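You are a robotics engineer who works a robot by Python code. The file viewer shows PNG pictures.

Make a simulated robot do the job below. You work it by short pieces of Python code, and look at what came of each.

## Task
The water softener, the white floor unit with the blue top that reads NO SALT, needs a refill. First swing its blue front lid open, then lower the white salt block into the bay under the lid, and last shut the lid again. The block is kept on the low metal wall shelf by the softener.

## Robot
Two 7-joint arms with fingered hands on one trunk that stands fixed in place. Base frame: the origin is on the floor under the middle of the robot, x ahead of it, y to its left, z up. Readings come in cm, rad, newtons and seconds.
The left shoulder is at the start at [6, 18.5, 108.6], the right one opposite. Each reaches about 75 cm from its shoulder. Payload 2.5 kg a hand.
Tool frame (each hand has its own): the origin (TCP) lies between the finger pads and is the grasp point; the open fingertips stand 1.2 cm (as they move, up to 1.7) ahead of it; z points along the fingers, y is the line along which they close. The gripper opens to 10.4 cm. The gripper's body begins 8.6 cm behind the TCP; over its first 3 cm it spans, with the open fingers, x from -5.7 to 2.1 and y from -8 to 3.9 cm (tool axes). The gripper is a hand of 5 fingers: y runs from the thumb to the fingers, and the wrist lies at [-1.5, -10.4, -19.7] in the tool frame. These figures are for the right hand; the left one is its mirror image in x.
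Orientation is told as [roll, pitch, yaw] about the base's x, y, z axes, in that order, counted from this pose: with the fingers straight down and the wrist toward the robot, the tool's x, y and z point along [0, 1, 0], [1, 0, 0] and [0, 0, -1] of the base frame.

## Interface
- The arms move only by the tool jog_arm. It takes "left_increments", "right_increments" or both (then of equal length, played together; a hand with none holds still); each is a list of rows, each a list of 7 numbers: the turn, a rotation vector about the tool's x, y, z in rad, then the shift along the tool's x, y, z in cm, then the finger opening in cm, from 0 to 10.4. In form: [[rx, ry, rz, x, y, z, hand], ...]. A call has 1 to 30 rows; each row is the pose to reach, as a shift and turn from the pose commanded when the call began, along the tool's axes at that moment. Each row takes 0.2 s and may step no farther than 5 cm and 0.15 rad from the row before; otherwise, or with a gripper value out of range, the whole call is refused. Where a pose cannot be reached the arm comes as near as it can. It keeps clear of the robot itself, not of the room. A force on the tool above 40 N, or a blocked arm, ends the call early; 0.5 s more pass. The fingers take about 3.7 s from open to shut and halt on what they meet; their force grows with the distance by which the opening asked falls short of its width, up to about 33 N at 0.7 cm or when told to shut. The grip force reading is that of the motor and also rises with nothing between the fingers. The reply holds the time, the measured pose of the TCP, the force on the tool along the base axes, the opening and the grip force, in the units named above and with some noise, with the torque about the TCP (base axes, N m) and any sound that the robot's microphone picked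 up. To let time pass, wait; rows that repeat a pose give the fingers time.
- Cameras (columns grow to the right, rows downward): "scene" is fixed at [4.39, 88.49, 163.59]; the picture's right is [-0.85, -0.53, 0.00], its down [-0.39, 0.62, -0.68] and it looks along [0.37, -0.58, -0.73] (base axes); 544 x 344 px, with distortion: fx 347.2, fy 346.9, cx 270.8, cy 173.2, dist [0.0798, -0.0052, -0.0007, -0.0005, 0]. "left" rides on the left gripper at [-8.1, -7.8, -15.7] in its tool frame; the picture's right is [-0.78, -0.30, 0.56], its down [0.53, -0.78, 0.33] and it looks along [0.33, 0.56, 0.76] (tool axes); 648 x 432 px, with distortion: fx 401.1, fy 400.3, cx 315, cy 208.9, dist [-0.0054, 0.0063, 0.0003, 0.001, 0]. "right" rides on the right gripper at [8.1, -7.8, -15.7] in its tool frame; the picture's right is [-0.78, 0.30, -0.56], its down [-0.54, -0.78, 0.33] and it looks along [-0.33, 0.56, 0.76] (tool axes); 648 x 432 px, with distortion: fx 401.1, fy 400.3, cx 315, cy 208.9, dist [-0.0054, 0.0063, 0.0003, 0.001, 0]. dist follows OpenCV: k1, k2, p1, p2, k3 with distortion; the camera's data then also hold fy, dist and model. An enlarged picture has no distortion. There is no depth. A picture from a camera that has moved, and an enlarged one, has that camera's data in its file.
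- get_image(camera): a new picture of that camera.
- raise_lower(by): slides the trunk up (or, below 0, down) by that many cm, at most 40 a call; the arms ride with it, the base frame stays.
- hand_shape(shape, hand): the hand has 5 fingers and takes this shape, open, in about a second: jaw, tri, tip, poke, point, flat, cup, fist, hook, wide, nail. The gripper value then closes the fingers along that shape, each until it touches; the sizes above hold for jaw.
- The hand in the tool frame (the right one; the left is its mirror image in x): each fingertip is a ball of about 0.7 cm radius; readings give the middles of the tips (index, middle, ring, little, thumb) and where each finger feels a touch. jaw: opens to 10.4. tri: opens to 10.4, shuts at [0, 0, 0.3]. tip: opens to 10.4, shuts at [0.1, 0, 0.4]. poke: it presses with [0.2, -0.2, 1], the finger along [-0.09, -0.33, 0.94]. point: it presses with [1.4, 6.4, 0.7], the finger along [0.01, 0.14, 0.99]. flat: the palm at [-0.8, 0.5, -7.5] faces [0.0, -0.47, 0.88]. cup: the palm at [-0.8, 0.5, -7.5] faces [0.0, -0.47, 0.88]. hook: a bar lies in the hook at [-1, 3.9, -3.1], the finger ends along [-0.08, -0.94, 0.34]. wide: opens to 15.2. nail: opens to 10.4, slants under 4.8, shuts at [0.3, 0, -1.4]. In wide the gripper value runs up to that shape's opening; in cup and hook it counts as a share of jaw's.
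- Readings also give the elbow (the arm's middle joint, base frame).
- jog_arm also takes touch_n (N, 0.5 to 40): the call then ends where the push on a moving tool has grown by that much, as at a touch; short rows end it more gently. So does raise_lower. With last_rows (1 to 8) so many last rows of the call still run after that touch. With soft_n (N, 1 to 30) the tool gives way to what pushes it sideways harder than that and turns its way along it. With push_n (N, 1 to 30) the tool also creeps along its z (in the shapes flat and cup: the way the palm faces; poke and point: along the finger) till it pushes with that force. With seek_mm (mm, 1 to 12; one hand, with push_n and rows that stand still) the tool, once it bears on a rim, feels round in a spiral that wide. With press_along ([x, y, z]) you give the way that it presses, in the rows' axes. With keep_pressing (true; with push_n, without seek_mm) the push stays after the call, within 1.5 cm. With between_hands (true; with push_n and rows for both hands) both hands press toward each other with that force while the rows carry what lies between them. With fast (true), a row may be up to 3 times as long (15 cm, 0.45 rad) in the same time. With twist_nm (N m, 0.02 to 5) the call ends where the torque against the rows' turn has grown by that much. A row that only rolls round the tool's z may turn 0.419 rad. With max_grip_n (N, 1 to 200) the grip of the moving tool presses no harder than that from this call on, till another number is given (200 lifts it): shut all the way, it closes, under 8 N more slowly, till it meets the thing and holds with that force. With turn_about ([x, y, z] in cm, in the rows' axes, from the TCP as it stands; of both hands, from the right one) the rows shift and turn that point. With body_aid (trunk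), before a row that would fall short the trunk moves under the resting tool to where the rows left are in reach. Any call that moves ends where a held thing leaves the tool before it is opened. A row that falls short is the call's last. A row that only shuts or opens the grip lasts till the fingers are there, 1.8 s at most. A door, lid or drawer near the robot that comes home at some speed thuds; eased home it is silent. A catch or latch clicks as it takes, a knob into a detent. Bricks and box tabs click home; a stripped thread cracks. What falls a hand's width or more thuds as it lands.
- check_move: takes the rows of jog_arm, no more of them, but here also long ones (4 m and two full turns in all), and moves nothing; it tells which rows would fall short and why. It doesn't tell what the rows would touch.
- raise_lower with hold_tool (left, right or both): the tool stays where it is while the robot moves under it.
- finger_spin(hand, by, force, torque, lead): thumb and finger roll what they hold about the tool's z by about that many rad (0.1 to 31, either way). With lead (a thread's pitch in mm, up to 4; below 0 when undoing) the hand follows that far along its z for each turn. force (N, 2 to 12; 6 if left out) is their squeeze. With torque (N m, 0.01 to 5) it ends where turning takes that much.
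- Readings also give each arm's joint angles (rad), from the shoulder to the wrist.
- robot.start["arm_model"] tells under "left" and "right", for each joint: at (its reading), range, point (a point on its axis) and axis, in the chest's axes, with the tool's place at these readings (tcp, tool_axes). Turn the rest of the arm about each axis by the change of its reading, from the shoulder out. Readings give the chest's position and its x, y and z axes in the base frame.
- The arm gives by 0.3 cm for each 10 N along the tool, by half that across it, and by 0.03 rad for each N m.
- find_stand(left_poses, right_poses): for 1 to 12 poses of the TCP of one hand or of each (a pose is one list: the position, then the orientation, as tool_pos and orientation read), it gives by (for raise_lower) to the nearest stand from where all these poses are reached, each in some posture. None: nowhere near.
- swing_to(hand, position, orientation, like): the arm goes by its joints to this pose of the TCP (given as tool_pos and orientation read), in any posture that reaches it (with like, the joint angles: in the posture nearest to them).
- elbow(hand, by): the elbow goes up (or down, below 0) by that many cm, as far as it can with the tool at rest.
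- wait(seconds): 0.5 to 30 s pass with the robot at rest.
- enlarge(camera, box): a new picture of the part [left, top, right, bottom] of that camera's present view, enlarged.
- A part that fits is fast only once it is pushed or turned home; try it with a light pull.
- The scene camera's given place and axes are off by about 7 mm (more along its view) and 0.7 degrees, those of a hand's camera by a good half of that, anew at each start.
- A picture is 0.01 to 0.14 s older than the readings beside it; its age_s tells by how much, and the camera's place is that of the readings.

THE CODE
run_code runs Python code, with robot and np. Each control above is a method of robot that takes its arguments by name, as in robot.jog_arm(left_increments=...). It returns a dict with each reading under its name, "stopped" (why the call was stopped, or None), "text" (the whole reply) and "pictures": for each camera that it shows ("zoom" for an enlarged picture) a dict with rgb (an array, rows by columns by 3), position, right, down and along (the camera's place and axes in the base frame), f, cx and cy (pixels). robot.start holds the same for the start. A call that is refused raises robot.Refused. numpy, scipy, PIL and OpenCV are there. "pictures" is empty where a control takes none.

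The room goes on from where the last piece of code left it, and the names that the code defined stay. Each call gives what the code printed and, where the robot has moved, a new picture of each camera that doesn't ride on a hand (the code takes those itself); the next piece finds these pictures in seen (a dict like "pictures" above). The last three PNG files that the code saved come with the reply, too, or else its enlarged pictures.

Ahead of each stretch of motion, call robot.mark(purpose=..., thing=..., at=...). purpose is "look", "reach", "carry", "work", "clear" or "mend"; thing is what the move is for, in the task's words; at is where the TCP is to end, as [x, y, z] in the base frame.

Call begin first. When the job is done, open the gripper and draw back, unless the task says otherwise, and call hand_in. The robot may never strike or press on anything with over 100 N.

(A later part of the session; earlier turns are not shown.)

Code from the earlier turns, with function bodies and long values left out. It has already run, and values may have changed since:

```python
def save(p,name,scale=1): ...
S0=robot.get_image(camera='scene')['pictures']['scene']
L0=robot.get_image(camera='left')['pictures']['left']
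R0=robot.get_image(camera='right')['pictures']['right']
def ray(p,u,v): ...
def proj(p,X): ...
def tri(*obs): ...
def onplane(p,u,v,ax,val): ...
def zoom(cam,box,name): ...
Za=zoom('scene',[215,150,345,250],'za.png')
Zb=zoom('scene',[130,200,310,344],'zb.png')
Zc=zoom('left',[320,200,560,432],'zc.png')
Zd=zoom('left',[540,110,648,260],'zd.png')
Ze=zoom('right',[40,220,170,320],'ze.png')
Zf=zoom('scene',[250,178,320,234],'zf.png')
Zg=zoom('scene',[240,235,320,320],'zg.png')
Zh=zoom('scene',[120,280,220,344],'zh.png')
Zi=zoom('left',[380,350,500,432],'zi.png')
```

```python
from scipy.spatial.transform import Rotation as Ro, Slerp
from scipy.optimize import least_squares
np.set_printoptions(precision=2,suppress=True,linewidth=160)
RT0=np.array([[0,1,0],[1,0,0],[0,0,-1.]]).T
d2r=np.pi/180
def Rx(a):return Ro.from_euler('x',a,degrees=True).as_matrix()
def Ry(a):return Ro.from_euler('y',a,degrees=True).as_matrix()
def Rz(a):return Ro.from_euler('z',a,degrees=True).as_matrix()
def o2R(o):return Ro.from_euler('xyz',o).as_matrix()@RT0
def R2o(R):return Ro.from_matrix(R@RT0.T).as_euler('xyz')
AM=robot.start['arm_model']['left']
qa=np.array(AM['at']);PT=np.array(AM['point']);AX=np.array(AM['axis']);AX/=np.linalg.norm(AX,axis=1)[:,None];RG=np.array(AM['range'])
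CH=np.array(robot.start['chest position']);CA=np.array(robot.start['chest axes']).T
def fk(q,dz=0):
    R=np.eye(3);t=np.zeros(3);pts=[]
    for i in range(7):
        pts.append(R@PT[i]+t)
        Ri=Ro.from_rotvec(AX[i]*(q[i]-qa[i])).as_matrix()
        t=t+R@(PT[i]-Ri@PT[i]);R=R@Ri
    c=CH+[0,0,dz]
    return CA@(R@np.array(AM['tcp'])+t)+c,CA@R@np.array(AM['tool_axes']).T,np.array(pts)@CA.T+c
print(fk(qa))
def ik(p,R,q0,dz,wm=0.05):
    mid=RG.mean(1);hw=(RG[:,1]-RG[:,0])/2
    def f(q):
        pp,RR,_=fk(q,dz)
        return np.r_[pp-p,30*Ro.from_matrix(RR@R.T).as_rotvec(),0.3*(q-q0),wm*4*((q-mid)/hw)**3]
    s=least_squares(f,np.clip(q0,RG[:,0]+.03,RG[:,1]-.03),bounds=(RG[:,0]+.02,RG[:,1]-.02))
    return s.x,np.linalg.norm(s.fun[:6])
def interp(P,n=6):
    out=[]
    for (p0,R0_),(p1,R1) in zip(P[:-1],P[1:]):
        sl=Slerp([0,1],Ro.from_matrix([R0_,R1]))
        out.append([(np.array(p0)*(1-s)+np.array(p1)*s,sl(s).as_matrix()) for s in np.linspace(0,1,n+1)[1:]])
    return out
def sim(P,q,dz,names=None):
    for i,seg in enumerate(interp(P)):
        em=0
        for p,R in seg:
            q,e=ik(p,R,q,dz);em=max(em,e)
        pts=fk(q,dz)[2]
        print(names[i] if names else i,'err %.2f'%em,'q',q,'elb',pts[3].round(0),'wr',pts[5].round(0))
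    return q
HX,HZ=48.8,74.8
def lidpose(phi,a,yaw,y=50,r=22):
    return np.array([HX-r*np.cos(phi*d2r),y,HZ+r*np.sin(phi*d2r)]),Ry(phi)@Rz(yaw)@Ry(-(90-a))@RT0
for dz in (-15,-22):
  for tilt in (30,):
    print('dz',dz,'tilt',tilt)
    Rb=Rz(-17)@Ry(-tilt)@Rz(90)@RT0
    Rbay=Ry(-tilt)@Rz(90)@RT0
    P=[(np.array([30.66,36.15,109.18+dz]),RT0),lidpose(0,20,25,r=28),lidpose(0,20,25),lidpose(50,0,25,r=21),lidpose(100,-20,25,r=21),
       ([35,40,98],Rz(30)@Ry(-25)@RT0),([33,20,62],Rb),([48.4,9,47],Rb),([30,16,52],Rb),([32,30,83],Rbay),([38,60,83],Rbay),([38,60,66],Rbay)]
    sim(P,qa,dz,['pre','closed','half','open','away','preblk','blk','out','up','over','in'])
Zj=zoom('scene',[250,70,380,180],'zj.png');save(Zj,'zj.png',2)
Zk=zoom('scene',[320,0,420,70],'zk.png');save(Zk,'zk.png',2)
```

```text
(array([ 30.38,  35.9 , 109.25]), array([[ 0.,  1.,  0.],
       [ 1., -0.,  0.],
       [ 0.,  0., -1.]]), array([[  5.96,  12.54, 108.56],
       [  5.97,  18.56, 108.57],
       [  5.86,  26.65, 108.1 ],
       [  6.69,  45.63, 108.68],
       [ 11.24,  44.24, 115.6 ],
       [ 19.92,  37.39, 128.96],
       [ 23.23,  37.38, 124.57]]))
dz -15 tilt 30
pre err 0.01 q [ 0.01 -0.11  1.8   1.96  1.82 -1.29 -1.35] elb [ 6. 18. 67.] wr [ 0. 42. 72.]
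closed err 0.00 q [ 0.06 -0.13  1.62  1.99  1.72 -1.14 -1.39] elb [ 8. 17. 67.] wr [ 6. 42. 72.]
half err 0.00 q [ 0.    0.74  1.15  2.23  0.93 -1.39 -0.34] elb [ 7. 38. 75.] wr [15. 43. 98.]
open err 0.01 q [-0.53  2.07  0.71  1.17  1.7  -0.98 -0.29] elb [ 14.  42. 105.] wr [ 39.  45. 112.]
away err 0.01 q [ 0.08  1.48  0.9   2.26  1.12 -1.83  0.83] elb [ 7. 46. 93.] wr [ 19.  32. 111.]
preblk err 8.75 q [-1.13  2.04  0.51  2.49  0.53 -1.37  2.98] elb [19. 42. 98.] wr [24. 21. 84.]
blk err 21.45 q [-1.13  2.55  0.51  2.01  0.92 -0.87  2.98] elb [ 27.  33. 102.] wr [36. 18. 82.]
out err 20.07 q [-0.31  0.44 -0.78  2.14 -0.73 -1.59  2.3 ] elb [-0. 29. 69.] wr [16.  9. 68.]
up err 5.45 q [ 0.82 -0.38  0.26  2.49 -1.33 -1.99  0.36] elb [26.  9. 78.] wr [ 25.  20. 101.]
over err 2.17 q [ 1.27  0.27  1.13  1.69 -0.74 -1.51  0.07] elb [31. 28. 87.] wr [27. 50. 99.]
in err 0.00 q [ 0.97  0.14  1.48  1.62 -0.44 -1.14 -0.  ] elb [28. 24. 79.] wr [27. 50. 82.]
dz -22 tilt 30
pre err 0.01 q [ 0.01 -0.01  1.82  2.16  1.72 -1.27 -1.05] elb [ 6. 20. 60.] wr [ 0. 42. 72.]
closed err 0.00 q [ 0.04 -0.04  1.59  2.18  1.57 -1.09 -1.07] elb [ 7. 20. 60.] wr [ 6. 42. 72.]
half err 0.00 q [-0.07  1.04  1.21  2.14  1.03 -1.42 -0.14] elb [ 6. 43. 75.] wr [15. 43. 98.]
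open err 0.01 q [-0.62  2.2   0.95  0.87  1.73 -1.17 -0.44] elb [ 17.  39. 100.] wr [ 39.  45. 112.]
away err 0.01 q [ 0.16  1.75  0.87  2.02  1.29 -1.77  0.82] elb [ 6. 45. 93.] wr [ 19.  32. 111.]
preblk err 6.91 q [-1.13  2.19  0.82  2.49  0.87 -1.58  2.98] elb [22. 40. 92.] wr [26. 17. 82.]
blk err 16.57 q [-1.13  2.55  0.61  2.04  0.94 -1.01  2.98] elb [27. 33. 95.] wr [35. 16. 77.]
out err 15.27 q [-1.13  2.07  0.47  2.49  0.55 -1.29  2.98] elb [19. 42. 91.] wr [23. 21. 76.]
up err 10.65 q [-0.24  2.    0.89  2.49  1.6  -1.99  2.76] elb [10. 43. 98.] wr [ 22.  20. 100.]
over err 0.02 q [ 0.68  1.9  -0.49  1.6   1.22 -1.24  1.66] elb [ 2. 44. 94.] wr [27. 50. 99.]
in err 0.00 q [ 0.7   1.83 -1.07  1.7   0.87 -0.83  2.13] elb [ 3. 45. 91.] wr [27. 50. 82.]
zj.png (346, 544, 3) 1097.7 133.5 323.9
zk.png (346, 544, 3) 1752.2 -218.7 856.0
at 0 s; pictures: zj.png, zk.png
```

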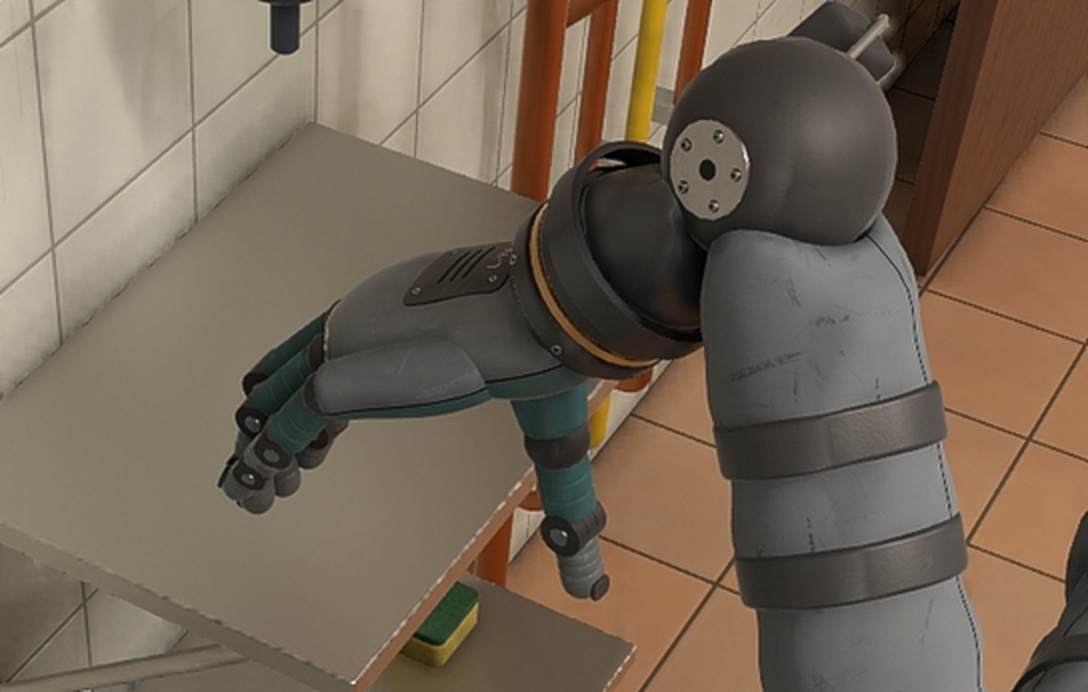

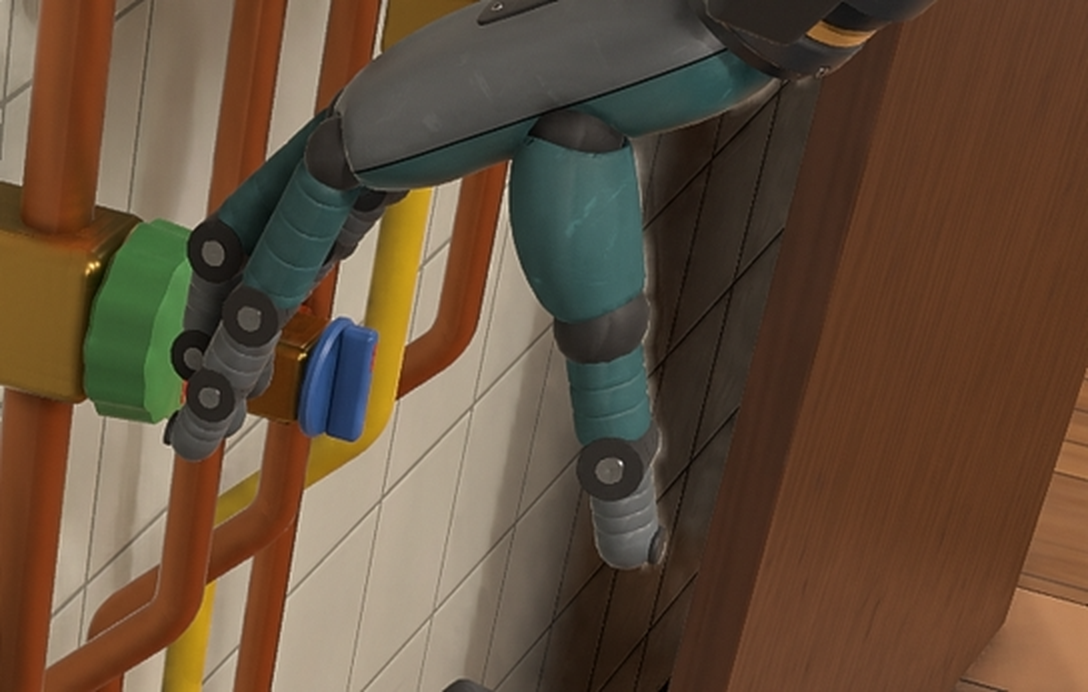

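```python
for dz in (-15,-22,-30):
  for tilt in (30,50):
    print('dz',dz,'tilt',tilt)
    Rb=Rz(-17)@Ry(-tilt)@Rz(90)@RT0
    Rbay=Ry(-tilt)@Rz(90)@RT0
    q=np.array([0.5,0.2,-0.5,1.2,0,-0.8,1.])
    for _ in range(15): q,e=ik(np.array([48.4,9,47]),Rb,q,dz)
    P=[([48.4,9,47],Rb),([48.4,9,47],Rb),([34,20,52],Rb),([32,32,65],Rbay),([32,32,83],Rbay),([38,60,83],Rbay),([38,60,66],Rbay)]
    sim(P,q,dz,['blk','out','side','up','over','in'])
```

```text
dz -15 tilt 30
blk err 0.00 q [ 0.26 -0.   -0.68  1.26 -0.65 -1.33  2.25] elb [14. 17. 68.] wr [35.  2. 63.]
out err 0.00 q [-0.36  0.34 -0.46  2.11 -0.65 -1.38  2.06] elb [-2. 27. 69.] wr [20. 13. 68.]
side err 1.03 q [-0.31  0.24  0.06  2.49 -0.45 -1.73  1.64] elb [-0. 25. 68.] wr [22. 22. 81.]
up err 4.56 q [ 0.89 -0.35  0.36  2.49 -1.29 -1.99  0.28] elb [27. 10. 79.] wr [ 25.  22. 101.]
over err 1.66 q [ 1.29  0.27  1.14  1.69 -0.75 -1.5   0.05] elb [31. 27. 87.] wr [27. 50. 99.]
in err 0.00 q [ 0.98  0.14  1.49  1.62 -0.45 -1.13 -0.01] elb [28. 24. 79.] wr [27. 50. 82.]
dz -15 tilt 50
blk err 0.00 q [ 0.08 -0.01 -0.6   1.25 -1.05 -1.02  2.65] elb [10. 17. 67.] wr [30.  4. 59.]
out err 0.00 q [-0.56  0.31 -0.39  2.   -1.01 -0.95  2.53] elb [-6. 26. 71.] wr [16. 15. 64.]
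side err 0.57 q [-0.68  0.29  0.04  2.49 -0.62 -1.22  2.16] elb [-9. 26. 72.] wr [16. 22. 76.]
up err 9.16 q [ 0.74 -0.2   0.32  2.49 -0.93 -1.99  0.71] elb [25. 14. 75.] wr [25. 23. 99.]
over err 6.41 q [ 0.95  0.34  1.19  1.85 -0.17 -1.58  0.32] elb [27. 29. 80.] wr [22. 50. 95.]
in err 0.00 q [ 0.63  0.15  1.45  1.66  0.14 -1.14  0.19] elb [22. 25. 72.] wr [22. 50. 78.]
dz -22 tilt 30
blk err 0.00 q [ 0.24 -0.01 -0.62  1.55 -0.64 -1.52  2.03] elb [14. 17. 61.] wr [35.  2. 63.]
out err 0.00 q [-0.36  0.24 -0.38  2.36 -0.64 -1.55  1.8 ] elb [-2. 24. 61.] wr [20. 13. 68.]
side err 4.05 q [ 0.11  0.05  0.15  2.49 -0.63 -1.99  1.18] elb [11. 20. 60.] wr [25. 22. 81.]
up err 4.52 q [ 1.21 -0.38  0.35  2.49 -1.53 -1.99  0.01] elb [30.  9. 79.] wr [ 21.  22. 100.]
over err 0.00 q [ 1.6   0.25  1.11  1.6  -1.02 -1.46 -0.01] elb [32. 27. 88.] wr [27. 50. 99.]
in err 0.00 q [ 1.3   0.15  1.52  1.7  -0.69 -1.17 -0.17] elb [31. 25. 80.] wr [27. 50. 82.]
dz -22 tilt 50
blk err 0.00 q [ 0.05  0.03 -0.61  1.58 -0.91 -1.18  2.38] elb [ 9. 18. 60.] wr [30.  4. 59.]
out err 0.00 q [-0.58  0.36 -0.39  2.29 -0.87 -1.12  2.32] elb [-7. 27. 64.] wr [16. 15. 64.]
side err 5.88 q [-0.46  0.37 -0.01  2.49 -0.59 -1.42  2.1 ] elb [-3. 28. 63.] wr [20. 21. 72.]
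up err 9.12 q [ 1.23 -0.34  0.4   2.49 -1.31 -1.99  0.24] elb [31. 10. 80.] wr [ 21.  23. 100.]
over err 4.14 q [ 1.55  0.25  1.27  1.8  -0.66 -1.49 -0.06] elb [32. 27. 87.] wr [22. 50. 95.]
in err 0.00 q [ 1.27  0.19  1.71  1.79 -0.25 -1.27 -0.3 ] elb [31. 26. 78.] wr [22. 50. 78.]
dz -30 tilt 30
blk err 0.00 q [ 0.28 -0.08 -0.55  1.77 -0.68 -1.71  1.8 ] elb [15. 15. 53.] wr [35.  2. 63.]
out err 1.99 q [-0.18  0.04 -0.36  2.49 -0.74 -1.78  1.46] elb [ 3. 19. 52.] wr [22. 12. 67.]
side err 5.03 q [ 0.71 -0.31  0.34  2.49 -1.15 -1.99  0.44] elb [24. 11. 60.] wr [26. 22. 83.]
up err 3.51 q [ 1.53 -0.38  0.36  2.27 -1.7  -1.99 -0.05] elb [31.  9. 80.] wr [21. 22. 99.]
over err 0.00 q [ 1.87  0.27  1.04  1.4  -1.25 -1.45  0.05] elb [30. 27. 87.] wr [27. 50. 99.]
in err 0.00 q [ 1.57  0.16  1.43  1.71 -0.95 -1.2  -0.2 ] elb [32. 25. 79.] wr [27. 50. 82.]
dz -30 tilt 50
blk err 0.00 q [ 0.09  0.03 -0.61  1.86 -0.82 -1.38  2.13] elb [10. 18. 52.] wr [30.  4. 59.]
out err 2.10 q [-0.5   0.34 -0.43  2.49 -0.82 -1.33  2.12] elb [-5. 27. 55.] wr [16. 14. 61.]
side err 9.19 q [ 0.39  0.04  0.16  2.49 -0.66 -1.99  1.19] elb [18. 20. 54.] wr [26. 22. 78.]
up err 8.80 q [ 1.52 -0.38  0.36  2.49 -1.5  -1.99  0.05] elb [31.  9. 79.] wr [17. 22. 96.]
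over err 0.01 q [ 1.84  0.25  1.15  1.66 -0.92 -1.46 -0.03] elb [31. 27. 86.] wr [22. 50. 95.]
in err 0.00 q [ 1.58  0.21  1.62  1.85 -0.54 -1.29 -0.36] elb [32. 26. 79.] wr [22. 50. 78.]
at 0 s; pictures: none, as the robot has not moved
```

```python
print('pipe',onplane(S0,385/2.5,105/2.5,0,58.4),onplane(S0,560/2.5,15/2.5,0,58.4))
from scipy.interpolate import PchipInterpolator, CubicSpline
from scipy.spatial.transform import RotationSpline
ST={'r':robot.start}
def cur():
    r=ST['r'];return np.array(r['left_tool_pos'],float),o2R(r['left_orientation'])
def show(r):
    ST['r']=r
    print('\n'.join(l for l in r['text'].split('\n') if not l.startswith('right_') and not l.startswith('chest axes')))
def torows(poses,base=None):
    p0,R0_=base if base is not None else cur()
    return [[*map(float,Ro.from_matrix(R0_.T@R).as_rotvec()),*map(float,R0_.T@(np.array(p)-p0)),float(np.clip(w,0,10.4))] for p,R,w in poses]
def path(W,w0,vmax=3.5,amax=0.12,base=None):
    p0,R0_=base if base is not None else cur()
    Ps=np.array([p0]+[w[0] for w in W],float);Rs=Ro.from_matrix([R0_]+[w[1] for w in W]);ws=[w0]+[w[2] for w in W]
    seg=[max(np.linalg.norm(Ps[i+1]-Ps[i])/vmax,(Rs[i].inv()*Rs[i+1]).magnitude()/amax,0.2) for i in range(len(W))]
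    t=np.r_[0,np.cumsum(seg)]
    fp=PchipInterpolator(t,Ps);qs=Rs.as_quat()
    for i in range(1,len(qs)):
        if qs[i]@qs[i-1]<0:qs[i]*=-1
    fq=PchipInterpolator(t,qs)
    tt=np.linspace(0,t[-1],600);pp=fp(tt);rr=Ro.from_quat(fq(tt))
    ds=np.maximum(np.maximum(np.linalg.norm(np.diff(pp,axis=0),axis=1)/vmax,(rr[:-1].inv()*rr[1:]).magnitude()/amax),1e-6)
    s=np.r_[0,np.cumsum(ds)]
    n=int(np.ceil(s[-1]+1.6));v=np.ones(n)
    for k,c in enumerate((0.4,0.8)):
        if k<n: v[k]=min(v[k],c);v[-1-k]=min(v[-1-k],c)
    u=np.interp(np.cumsum(v)/v.sum()*s[-1],s,tt)
    return [(fp(x),Ro.from_quat(fq(x)).as_matrix(),float(np.interp(x,t,ws))) for x in u]
def go(poses,base=None,**k):
    r=robot.jog_arm(left_increments=torows(poses,base),**k);show(r);return r
def chk(poses):
    print(robot.check_move(left_increments=torows(poses))['text'])
robot.mark(purpose='reach',thing='blue front lid',at=[22.0,48.5,76.0])
show(robot.raise_lower(by=-16))
Rl0=lidpose(0,20,25)[1]
pre=path([([22.0,48.5,76.0],Rl0,3.6)],10.4)
print(len(pre))
chk(pre+[(*lidpose(ph,20-0.4*ph,25,y=50.5,r=22),2) for ph in range(0,101,10)])
```

```text
pipe [ 58.4   45.23 130.99] [ 58.4   23.13 130.4 ]
time_s: 2.5
left_tool_pos: [30.55, 35.99, 93.17]
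left_orientation: [0.0, 0.003, -0.001]
left_ft_force: [-0.7, 0.1, 0.0]
left_moment: [0.0, 0.0, 0.01]
left_width: 10.4
left_gripper_force: 0.0
left_shape: jaw
left_fingertips: [[-0.69, 5.72, 0.36], [1.16, 5.91, 0.49], [2.81, 6.05, -0.03], [4.32, 5.63, -1.99], [0.04, -5.88, 0.18]]
left_joint angles: [-0.267, 1.513, 1.253, 2.03, 1.693, -1.89, 0.426]
left_elbow: [6.5, 45.55, 92.81]
trunk travel left (down, up): [-48.1, 36.9]
chest position: [0.25, 0.13, 92.56]
13
every row is in reach
left fingertips at the last pose, as now bent (base frame): [[58.3, 49.2, 96.9], [58.5, 50.8, 97.5], [58.7, 52.1, 98.6], [58.1, 52.8, 100.9], [46.8, 51.4, 95.5]]
at 3 s; pictures: scene
```

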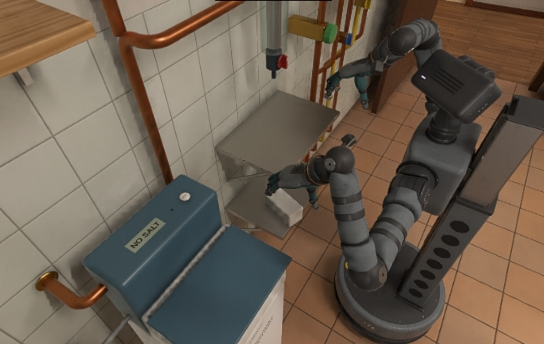

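```python
L1=robot.get_image(camera='left')['pictures']['left']
R1=robot.get_image(camera='right')['pictures']['right']
robot.mark(purpose='reach',thing='blue front lid',at=[22.0,48.5,76.0])
r=go(pre)
L2=robot.get_image(camera='left')['pictures']['left']
print(L2['position'])
save(L1,'l1.png',2);save(R1,'r1.png',2);save(L2,'l2.png',2)
```

```text
time_s: 6.2
left_tool_pos: [22.01, 48.49, 75.95]
left_orientation: [-0.01, -1.222, 0.447]
left_ft_force: [0.1, -0.2, 0.5]
left_moment: [0.02, -0.03, 0.0]
left_width: 3.36
left_gripper_force: 0.0
left_shape: jaw
left_fingertips: [[-0.6, 2.5, 0.44], [1.1, 2.58, 0.39], [2.69, 2.58, -0.04], [4.28, 2.78, -1.18], [0.02, -2.55, 0.34]]
left_joint angles: [0.188, -0.101, 1.909, 2.091, 1.684, -1.429, -1.236]
left_elbow: [10.34, 17.49, 66.14]
left joints allow a turn about the tool's z of: [3.316, -0.175]
trunk travel left (down, up): [-48.1, 36.9]
chest position: [0.1, 0.04, 92.66]
[ 9.63 33.86 74.02]
at 6 s; pictures: scene, l1.png, r1.png, l2.png
```

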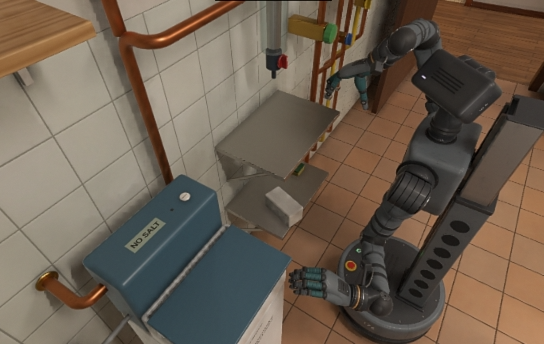

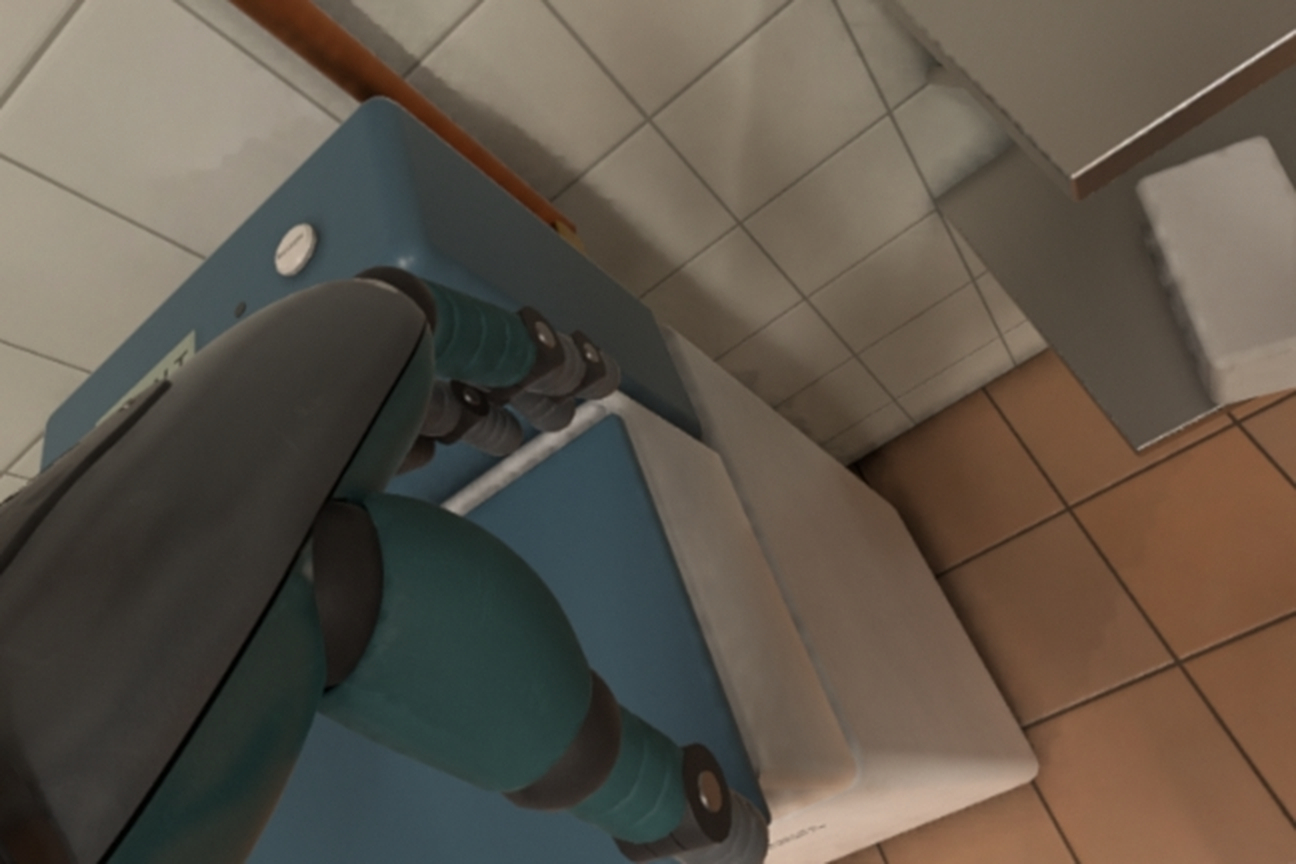

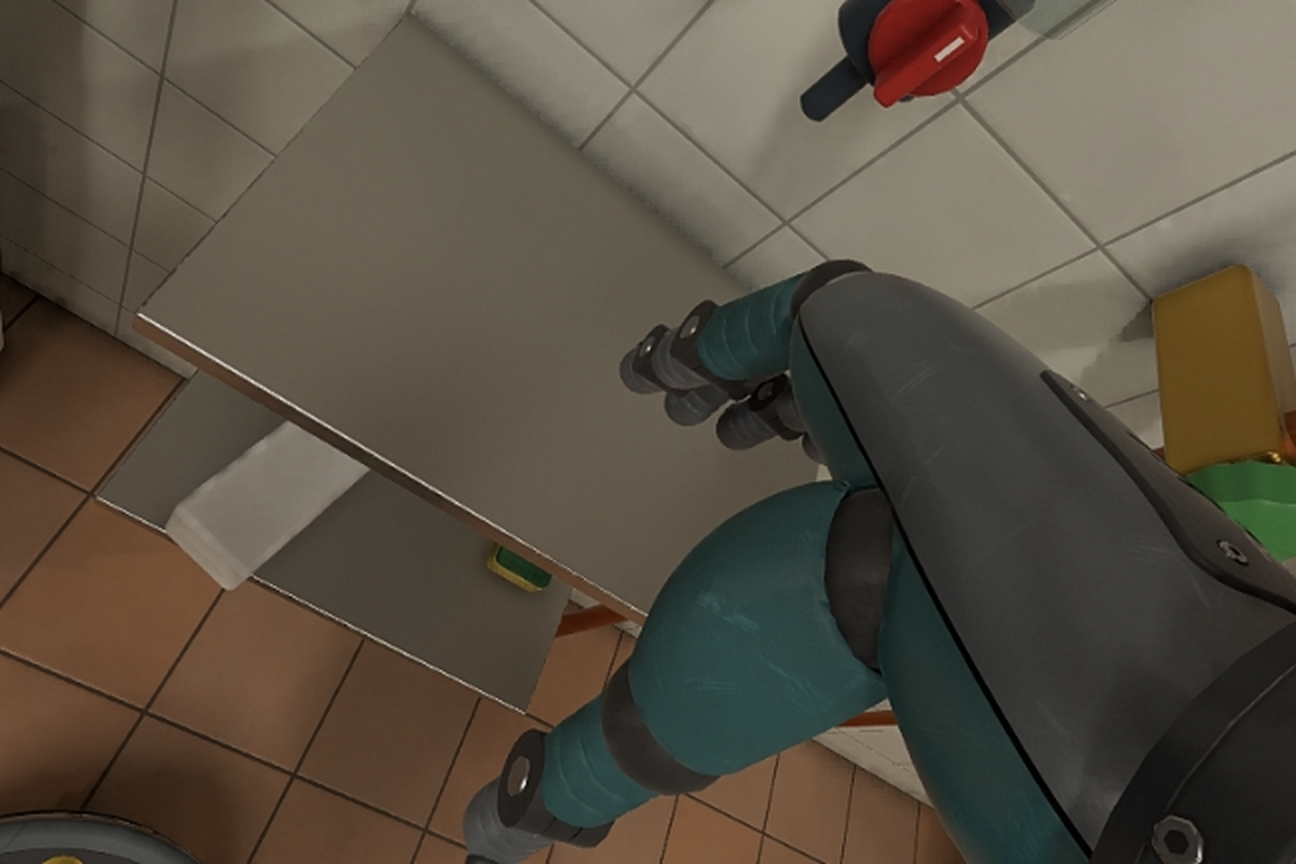

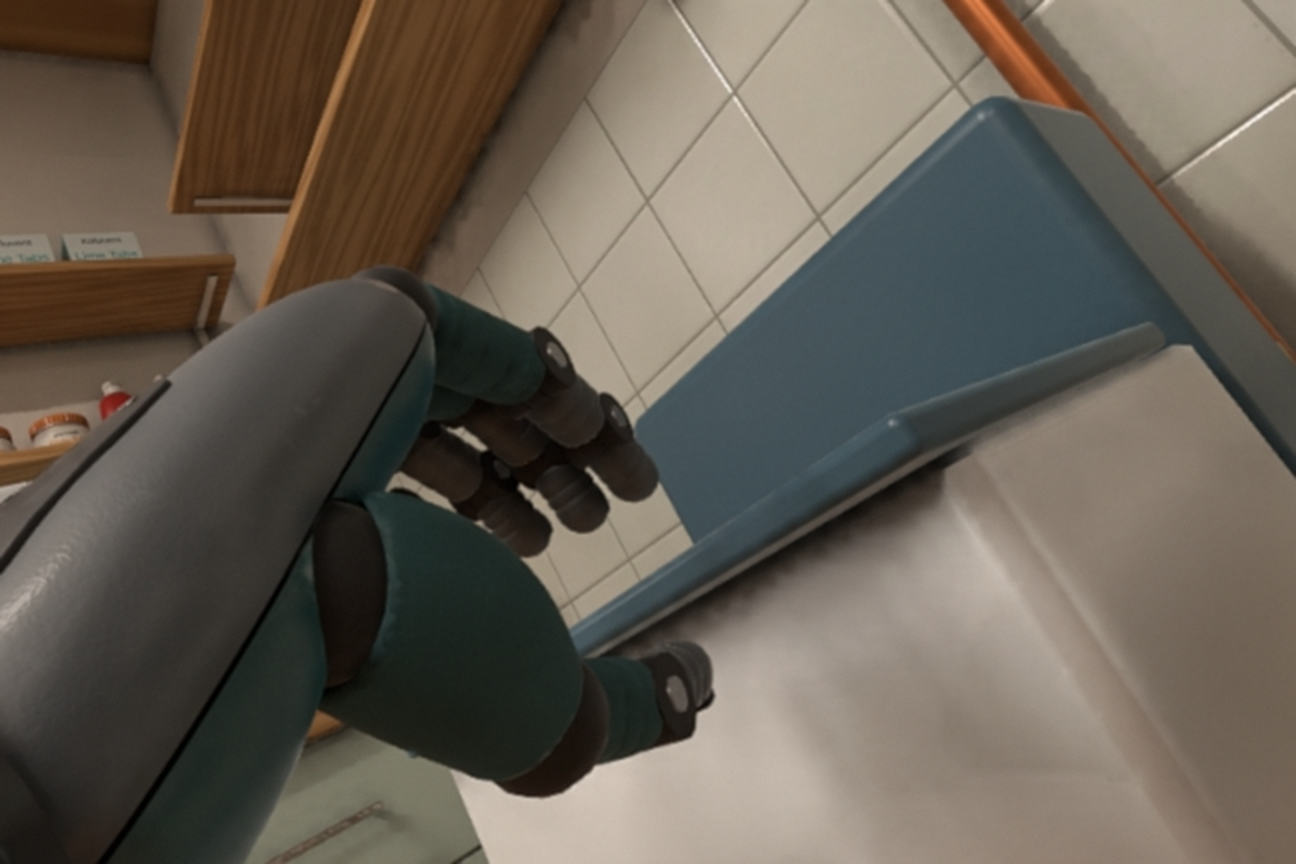

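```python
print('lid top corner',tri((Zg,641/2,190/2),(Zi,700/2,590/2),(L2,895/2,413/2)), tri((Zi,700/2,590/2),(L2,895/2,413/2)))
print('lid bottom corner',onplane(L2,922/2,452/2,1,43.2))
print('lid rear top',tri((Zc,201,86),(L2,1152/2,321/2),(Zb,297,62)),'rear bottom',onplane(L2,1168/2,342/2,1,43.2))
print('edge top',onplane(L2,572/2,628/2,0,26),'edge bottom',onplane(L2,582/2,652/2,0,26))
print('collar corner',tri((L2,958/2,470/2),(Zi,670/2,420/2)))
print('head top front',tri((L2,990/2,100/2),(L1,408/2,265/2),(S0,538/2.5,480/2.5)))
p,R=cur()
ft=np.array(ST['r']['left_fingertips'])@R.T+p
print(ft,proj(L2,ft)*2)
Zl=zoom('left',[400,170,540,280],'zl.png');save(Zl,'zl.png',2)
Zm=zoom('scene',[260,240,370,320],'zm.png');save(Zm,'zm.png',2)
print(proj(Zm,ft)*2)
```

```text
lid top corner (array([26.12, 43.22, 75.94]), [0.31, 0.16, 0.21]) (array([26.29, 43.16, 76.08]), [0.02, 0.02])
lid bottom corner [26.47 43.2  75.03]
lid rear top (array([47.29, 43.14, 75.79]), [0.26, 0.25, 0.44]) rear bottom [48.01 43.2  75.  ]
edge top [26.   58.03 76.07] edge bottom [26.   58.12 75.18]
collar corner (array([27.94, 43.35, 74.3 ]), [0.12, 0.12])
head top front (array([51.04, 43.75, 89.16]), [0.2, 0.2, 0.1])
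[[23.41 48.49 78.15]
 [22.67 50.02 78.24]
 [21.63 51.29 78.38]
 [20.05 52.31 78.95]
 [21.51 48.27 73.44]] [[636.64 470.23]
 [584.14 500.31]
 [528.93 526.06]
 [454.37 539.1 ]
 [680.73 668.  ]]
zl.png (436, 648, 3) 1586.3 -288.8 154.4
zm.png (346, 544, 3) 1523.4 79.7 -290.9
[[332.94 288.18]
 [328.81 339.01]
 [337.95 388.41]
 [368.59 435.17]
 [383.04 384.37]]
at 6 s; pictures: zl.png, zm.png
```

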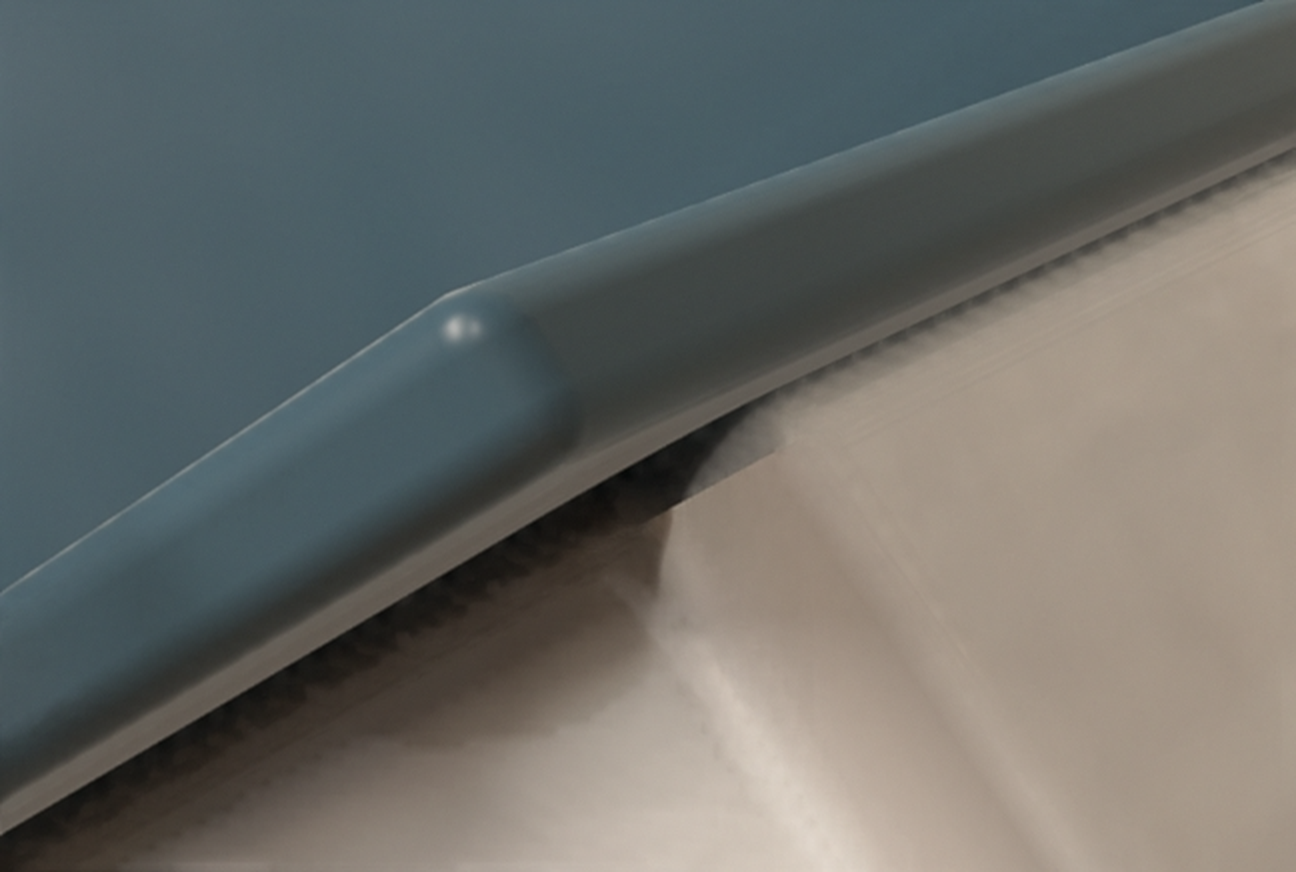

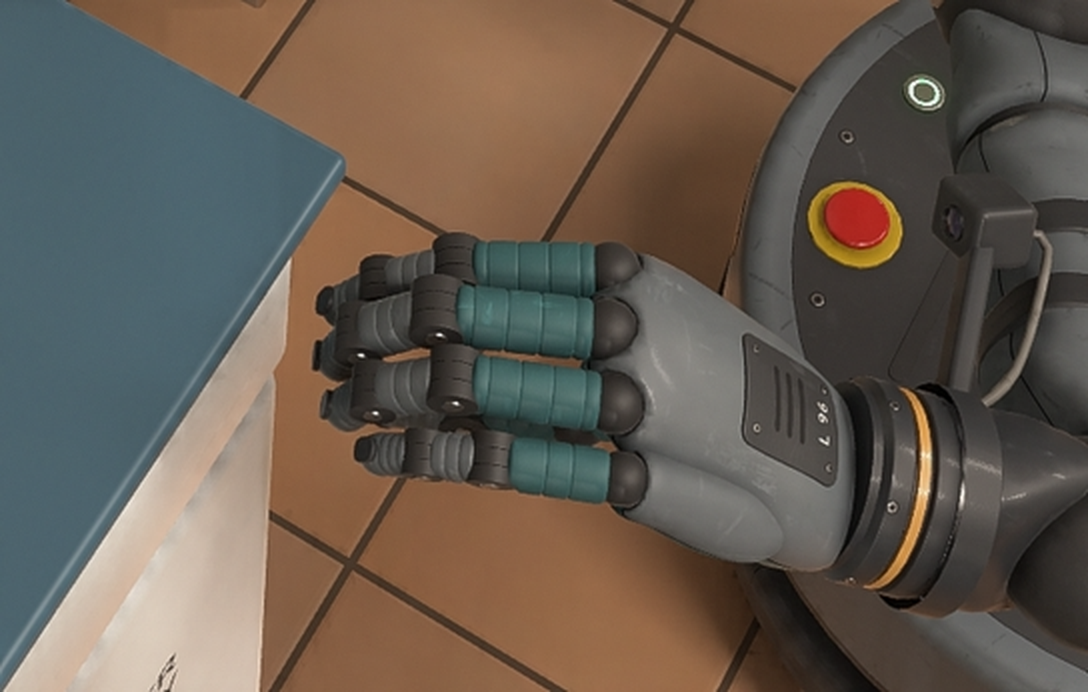

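```python
robot.mark(purpose='reach',thing='blue front lid',at=[27.1,50.5,75.8])
r=go(path([([27.1,50.5,75.8],Rl0,2.3)],3.6,vmax=1.2),touch_n=3,max_grip_n=8)
p,R=cur();print(np.array(ST['r']['left_fingertips'])@R.T+p)
L3=robot.get_image(camera='left')['pictures']['left'];save(L3,'l3.png',2)
```

```text
time_s: 9.0
left_tool_pos: [26.99, 50.48, 75.93]
left_orientation: [0.011, -1.221, 0.426]
left_ft_force: [0.0, 0.0, 0.2]
left_moment: [0.03, -0.02, 0.0]
left_width: 2.21
left_gripper_force: 0.1
left_shape: jaw
left_fingertips: [[-0.66, 1.94, 0.4], [1.09, 2.01, 0.42], [2.64, 1.89, 0.08], [4.22, 2.21, -1.22], [0.0, -2.11, 0.22]]
left_joint angles: [0.445, -0.023, 1.895, 2.04, 1.438, -1.532, -1.304]
left_elbow: [17.12, 19.97, 68.04]
left joints allow a turn about the tool's z of: [3.84, -1.571]
trunk travel left (down, up): [-48.1, 36.9]
chest position: [0.13, 0.05, 92.66]
[[28.21 50.32 77.61]
 [27.51 51.92 77.68]
 [26.53 53.17 77.69]
 [24.86 54.13 78.44]
 [26.52 50.27 73.87]]
at 9 s; pictures: scene, l3.png
```

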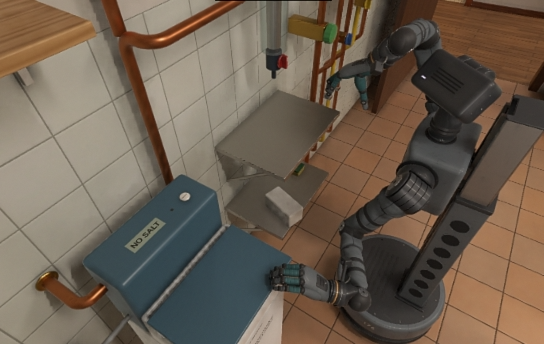

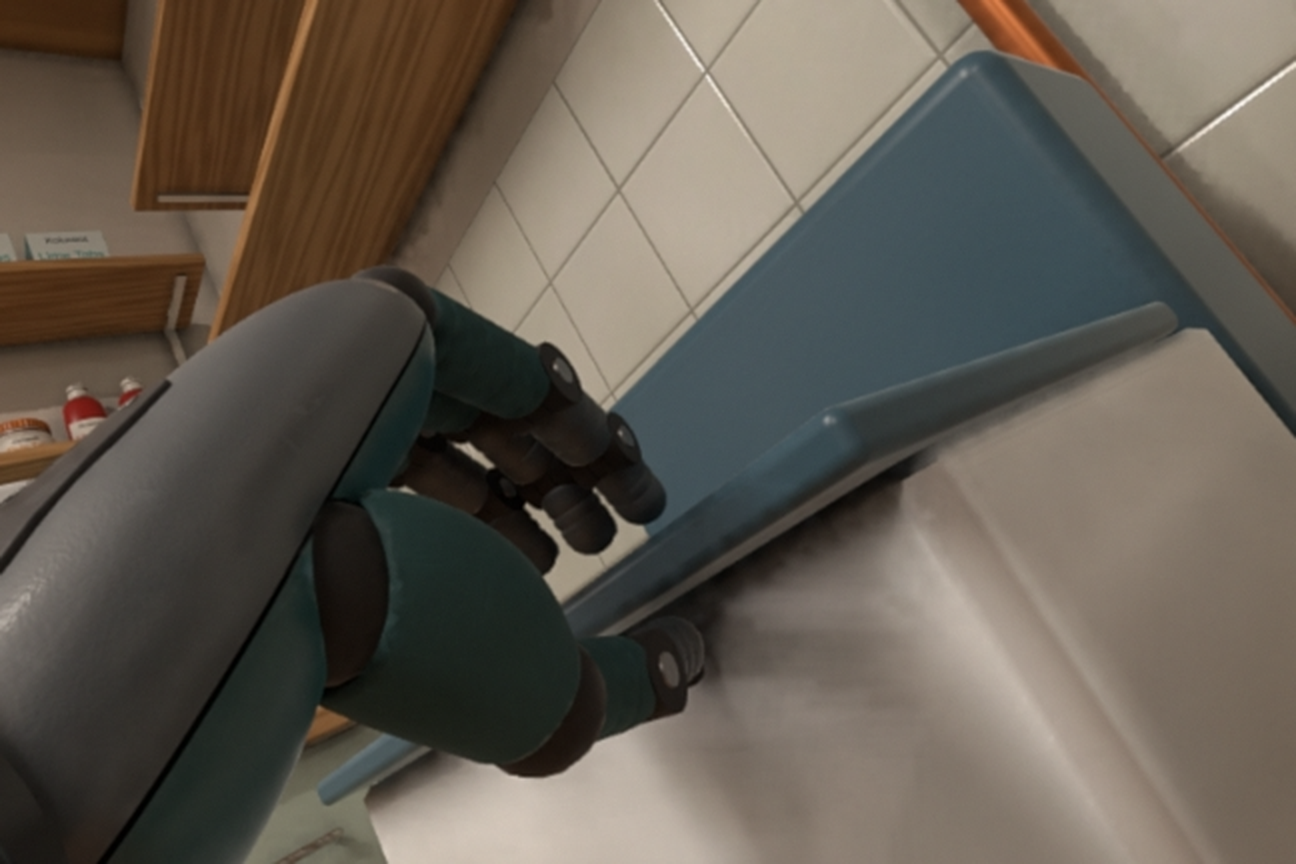

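```python
HX,HZ=48.3,75.2
def lp(phi,a,r,h=1.0,y=50.5,yaw=25):
    return np.array([HX,y,HZ])+Ry(phi)@np.array([-r,0,h]),Ry(phi)@Rz(yaw)@Ry(-(90-a))@RT0
W=[(*lp(0,20,21.1),2.3),(*lp(4,19,21.0),2.3),(*lp(9,17,20.4),2.3),(*lp(16,14,19.8),2.3)]+[(*lp(ph,20-0.36*ph,19.7),2.3) for ph in (25,35,45,55)]
ps=path(W,2.3,vmax=1.3)
print(len(ps))
robot.mark(purpose='work',thing='blue front lid',at=list(map(float,W[-1][0])))
r=go(ps,touch_n=15)
L4=robot.get_image(camera='left')['pictures']['left'];save(L4,'l4.png',2)
Zn=zoom('scene',[120,170,320,344],'zn.png');save(Zn,'zn.png',2)
```

```text
17
time_s: 17.2
left_tool_pos: [37.82, 50.58, 91.81]
left_orientation: [0.435, -0.611, 0.001]
left_ft_force: [-1.9, 0.3, -1.1]
left_moment: [-0.02, 0.05, -0.01]
left_width: 2.23
left_gripper_force: 0.1
left_shape: jaw
left_fingertips: [[-0.66, 1.94, 0.4], [1.09, 2.01, 0.42], [2.64, 1.89, 0.08], [4.22, 2.21, -1.22], [-0.03, -1.91, 0.32]]
left_touch: [-, -, -, -, [-0.12, -1.3, 0.28]]
left_joint angles: [0.6, 0.667, 0.913, 2.122, 0.649, -1.778, -0.578]
left_elbow: [18.78, 36.17, 76.54]
left joints allow a turn about the tool's z of: [1.745, -4.538]
trunk travel left (down, up): [-48.1, 36.9]
chest position: [0.3, 0.2, 92.49]
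zn.png (346, 544, 3) 701.5 372.4 6.4
at 17 s; pictures: scene, l4.png, zn.png
```

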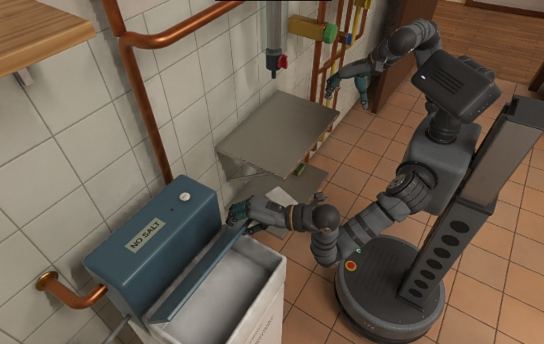

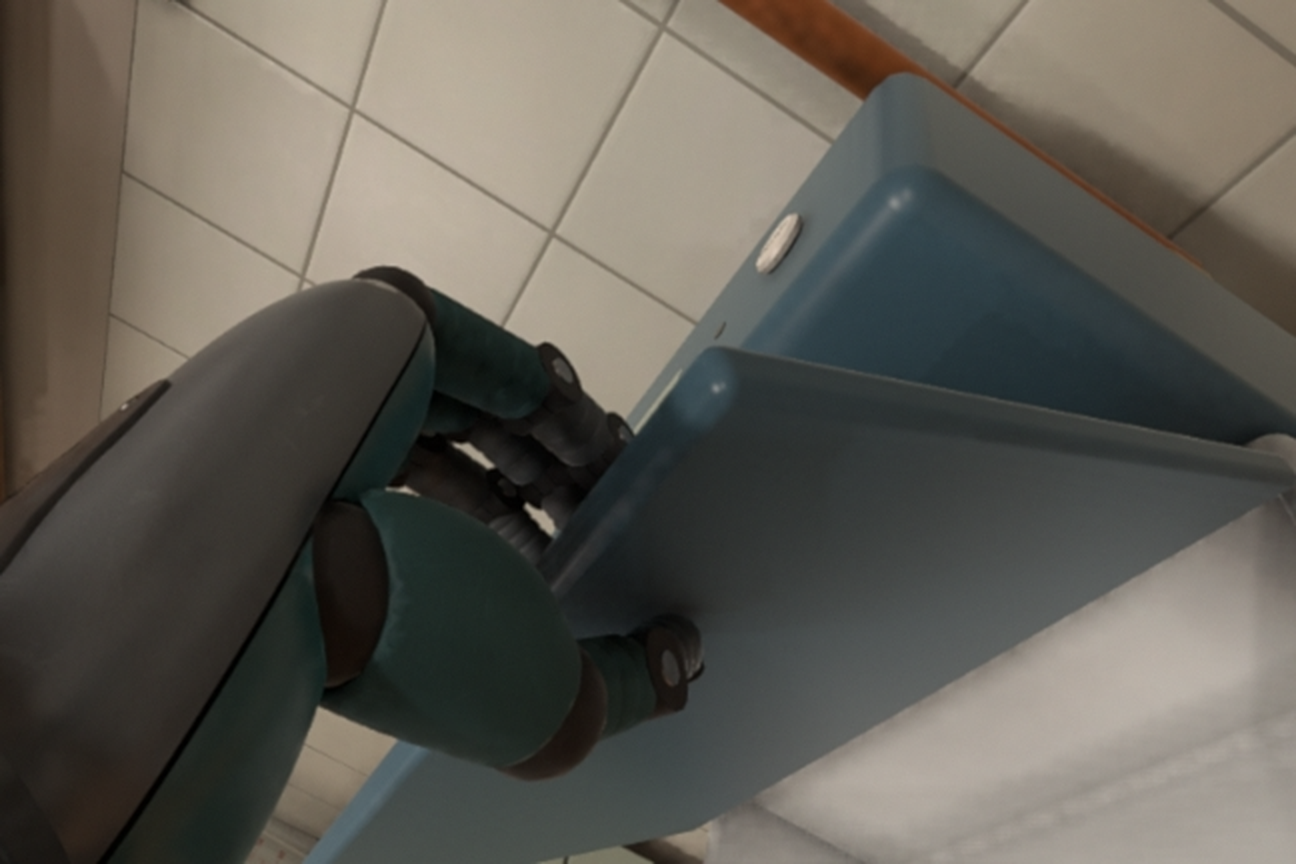

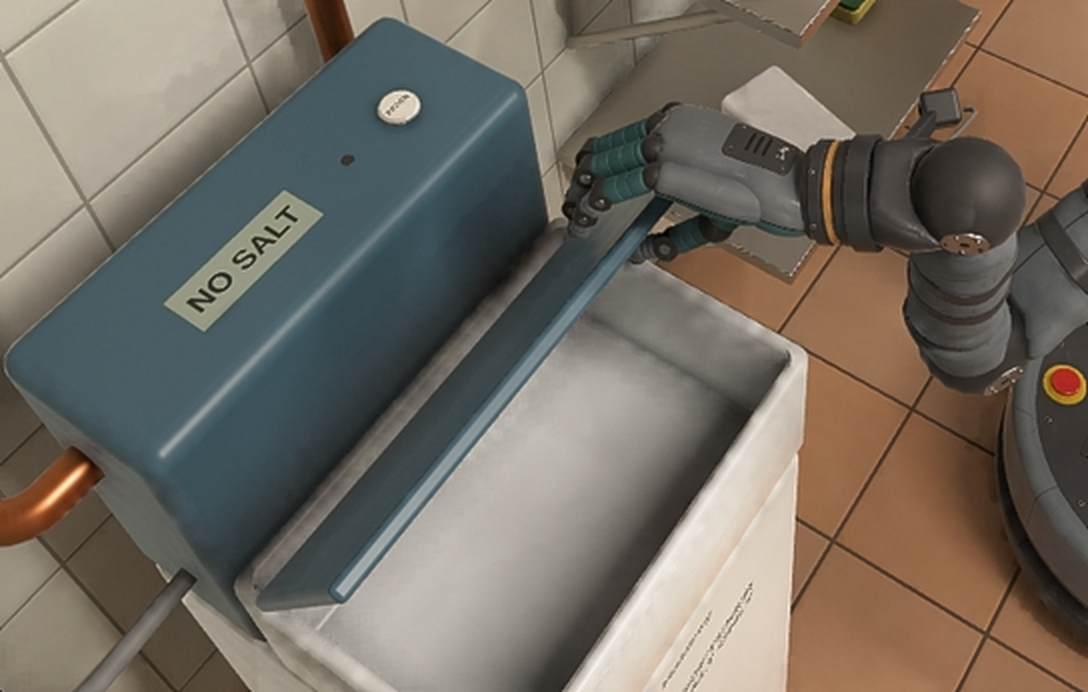

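```python
print('tip',onplane(L4,718/2,372/2,1,43.3),'rear',onplane(L4,1290/2,468/2,1,43.2))
print('left tip',onplane(Zn,340/2,597/2,1,76.8),'left rear',onplane(Zn,261/2,605/2,1,76.8))
print('closed left rear top',onplane(Zb,98,292,1,76.8))
```

```text
tip [35.49 43.3  93.71] rear [47.09 43.2  75.78]
left tip [35.54 76.8  92.93] left rear [47.28 76.8  74.91]
closed left rear top [47.92 76.8  74.36]
at 17 s; pictures: none, as the robot has not moved
```

```python
HX,HZ=48.0,75.5
W=[(*lp(ph,a,rr),2.3) for ph,a,rr in ((65,-3.5,19.4),(75,-7,19.5),(85,-10,19.6),(93,-12,19.7))]
ps=path(W,2.3,vmax=1.2)[:-1]+[(*lp(ph,-12,19.7),2.3) for ph in np.arange(93,106.1,1.0)]
print(len(ps))
robot.mark(purpose='work',thing='blue front lid',at=list(map(float,lp(101,-12,19.7)[0])))
r=go(ps,touch_n=2.5)
L5=robot.get_image(camera='left')['pictures']['left'];save(L5,'l5.png',2)
Zo=zoom('scene',[120,170,320,344],'zo.png');save(Zo,'zo.png',2)
```

```text
26
time_s: 23.1
left_tool_pos: [49.66, 50.51, 95.37]
left_orientation: [0.44, -0.14, -0.085]
left_ft_force: [-2.8, -0.2, -0.9]
left_moment: [-0.01, 0.02, 0.01]
left_width: 2.25
left_gripper_force: 0.1
left_shape: jaw
left_fingertips: [[-0.66, 1.94, 0.4], [1.09, 2.01, 0.42], [2.64, 1.89, 0.08], [4.22, 2.21, -1.22], [0.04, -1.99, 0.3]]
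left_touch: [-, -, -, -, [0.04, -1.51, 0.57]]
left_joint angles: [1.344, 0.848, -0.054, 1.304, 0.504, -1.778, -0.576]
left_elbow: [23.82, 38.78, 90.33]
left joints allow a turn about the tool's z of: [0.698, -2.269]
trunk travel left (down, up): [-48.1, 36.9]
chest position: [0.32, 0.19, 92.49]
stopped in row 14 (left hand): the force on the tool changed by as much as was asked; the commanded pose now lies on the row's line, as far along as the tool got
zo.png (346, 544, 3) 701.5 372.4 6.4
at 23 s; pictures: scene, l5.png, zo.png
```

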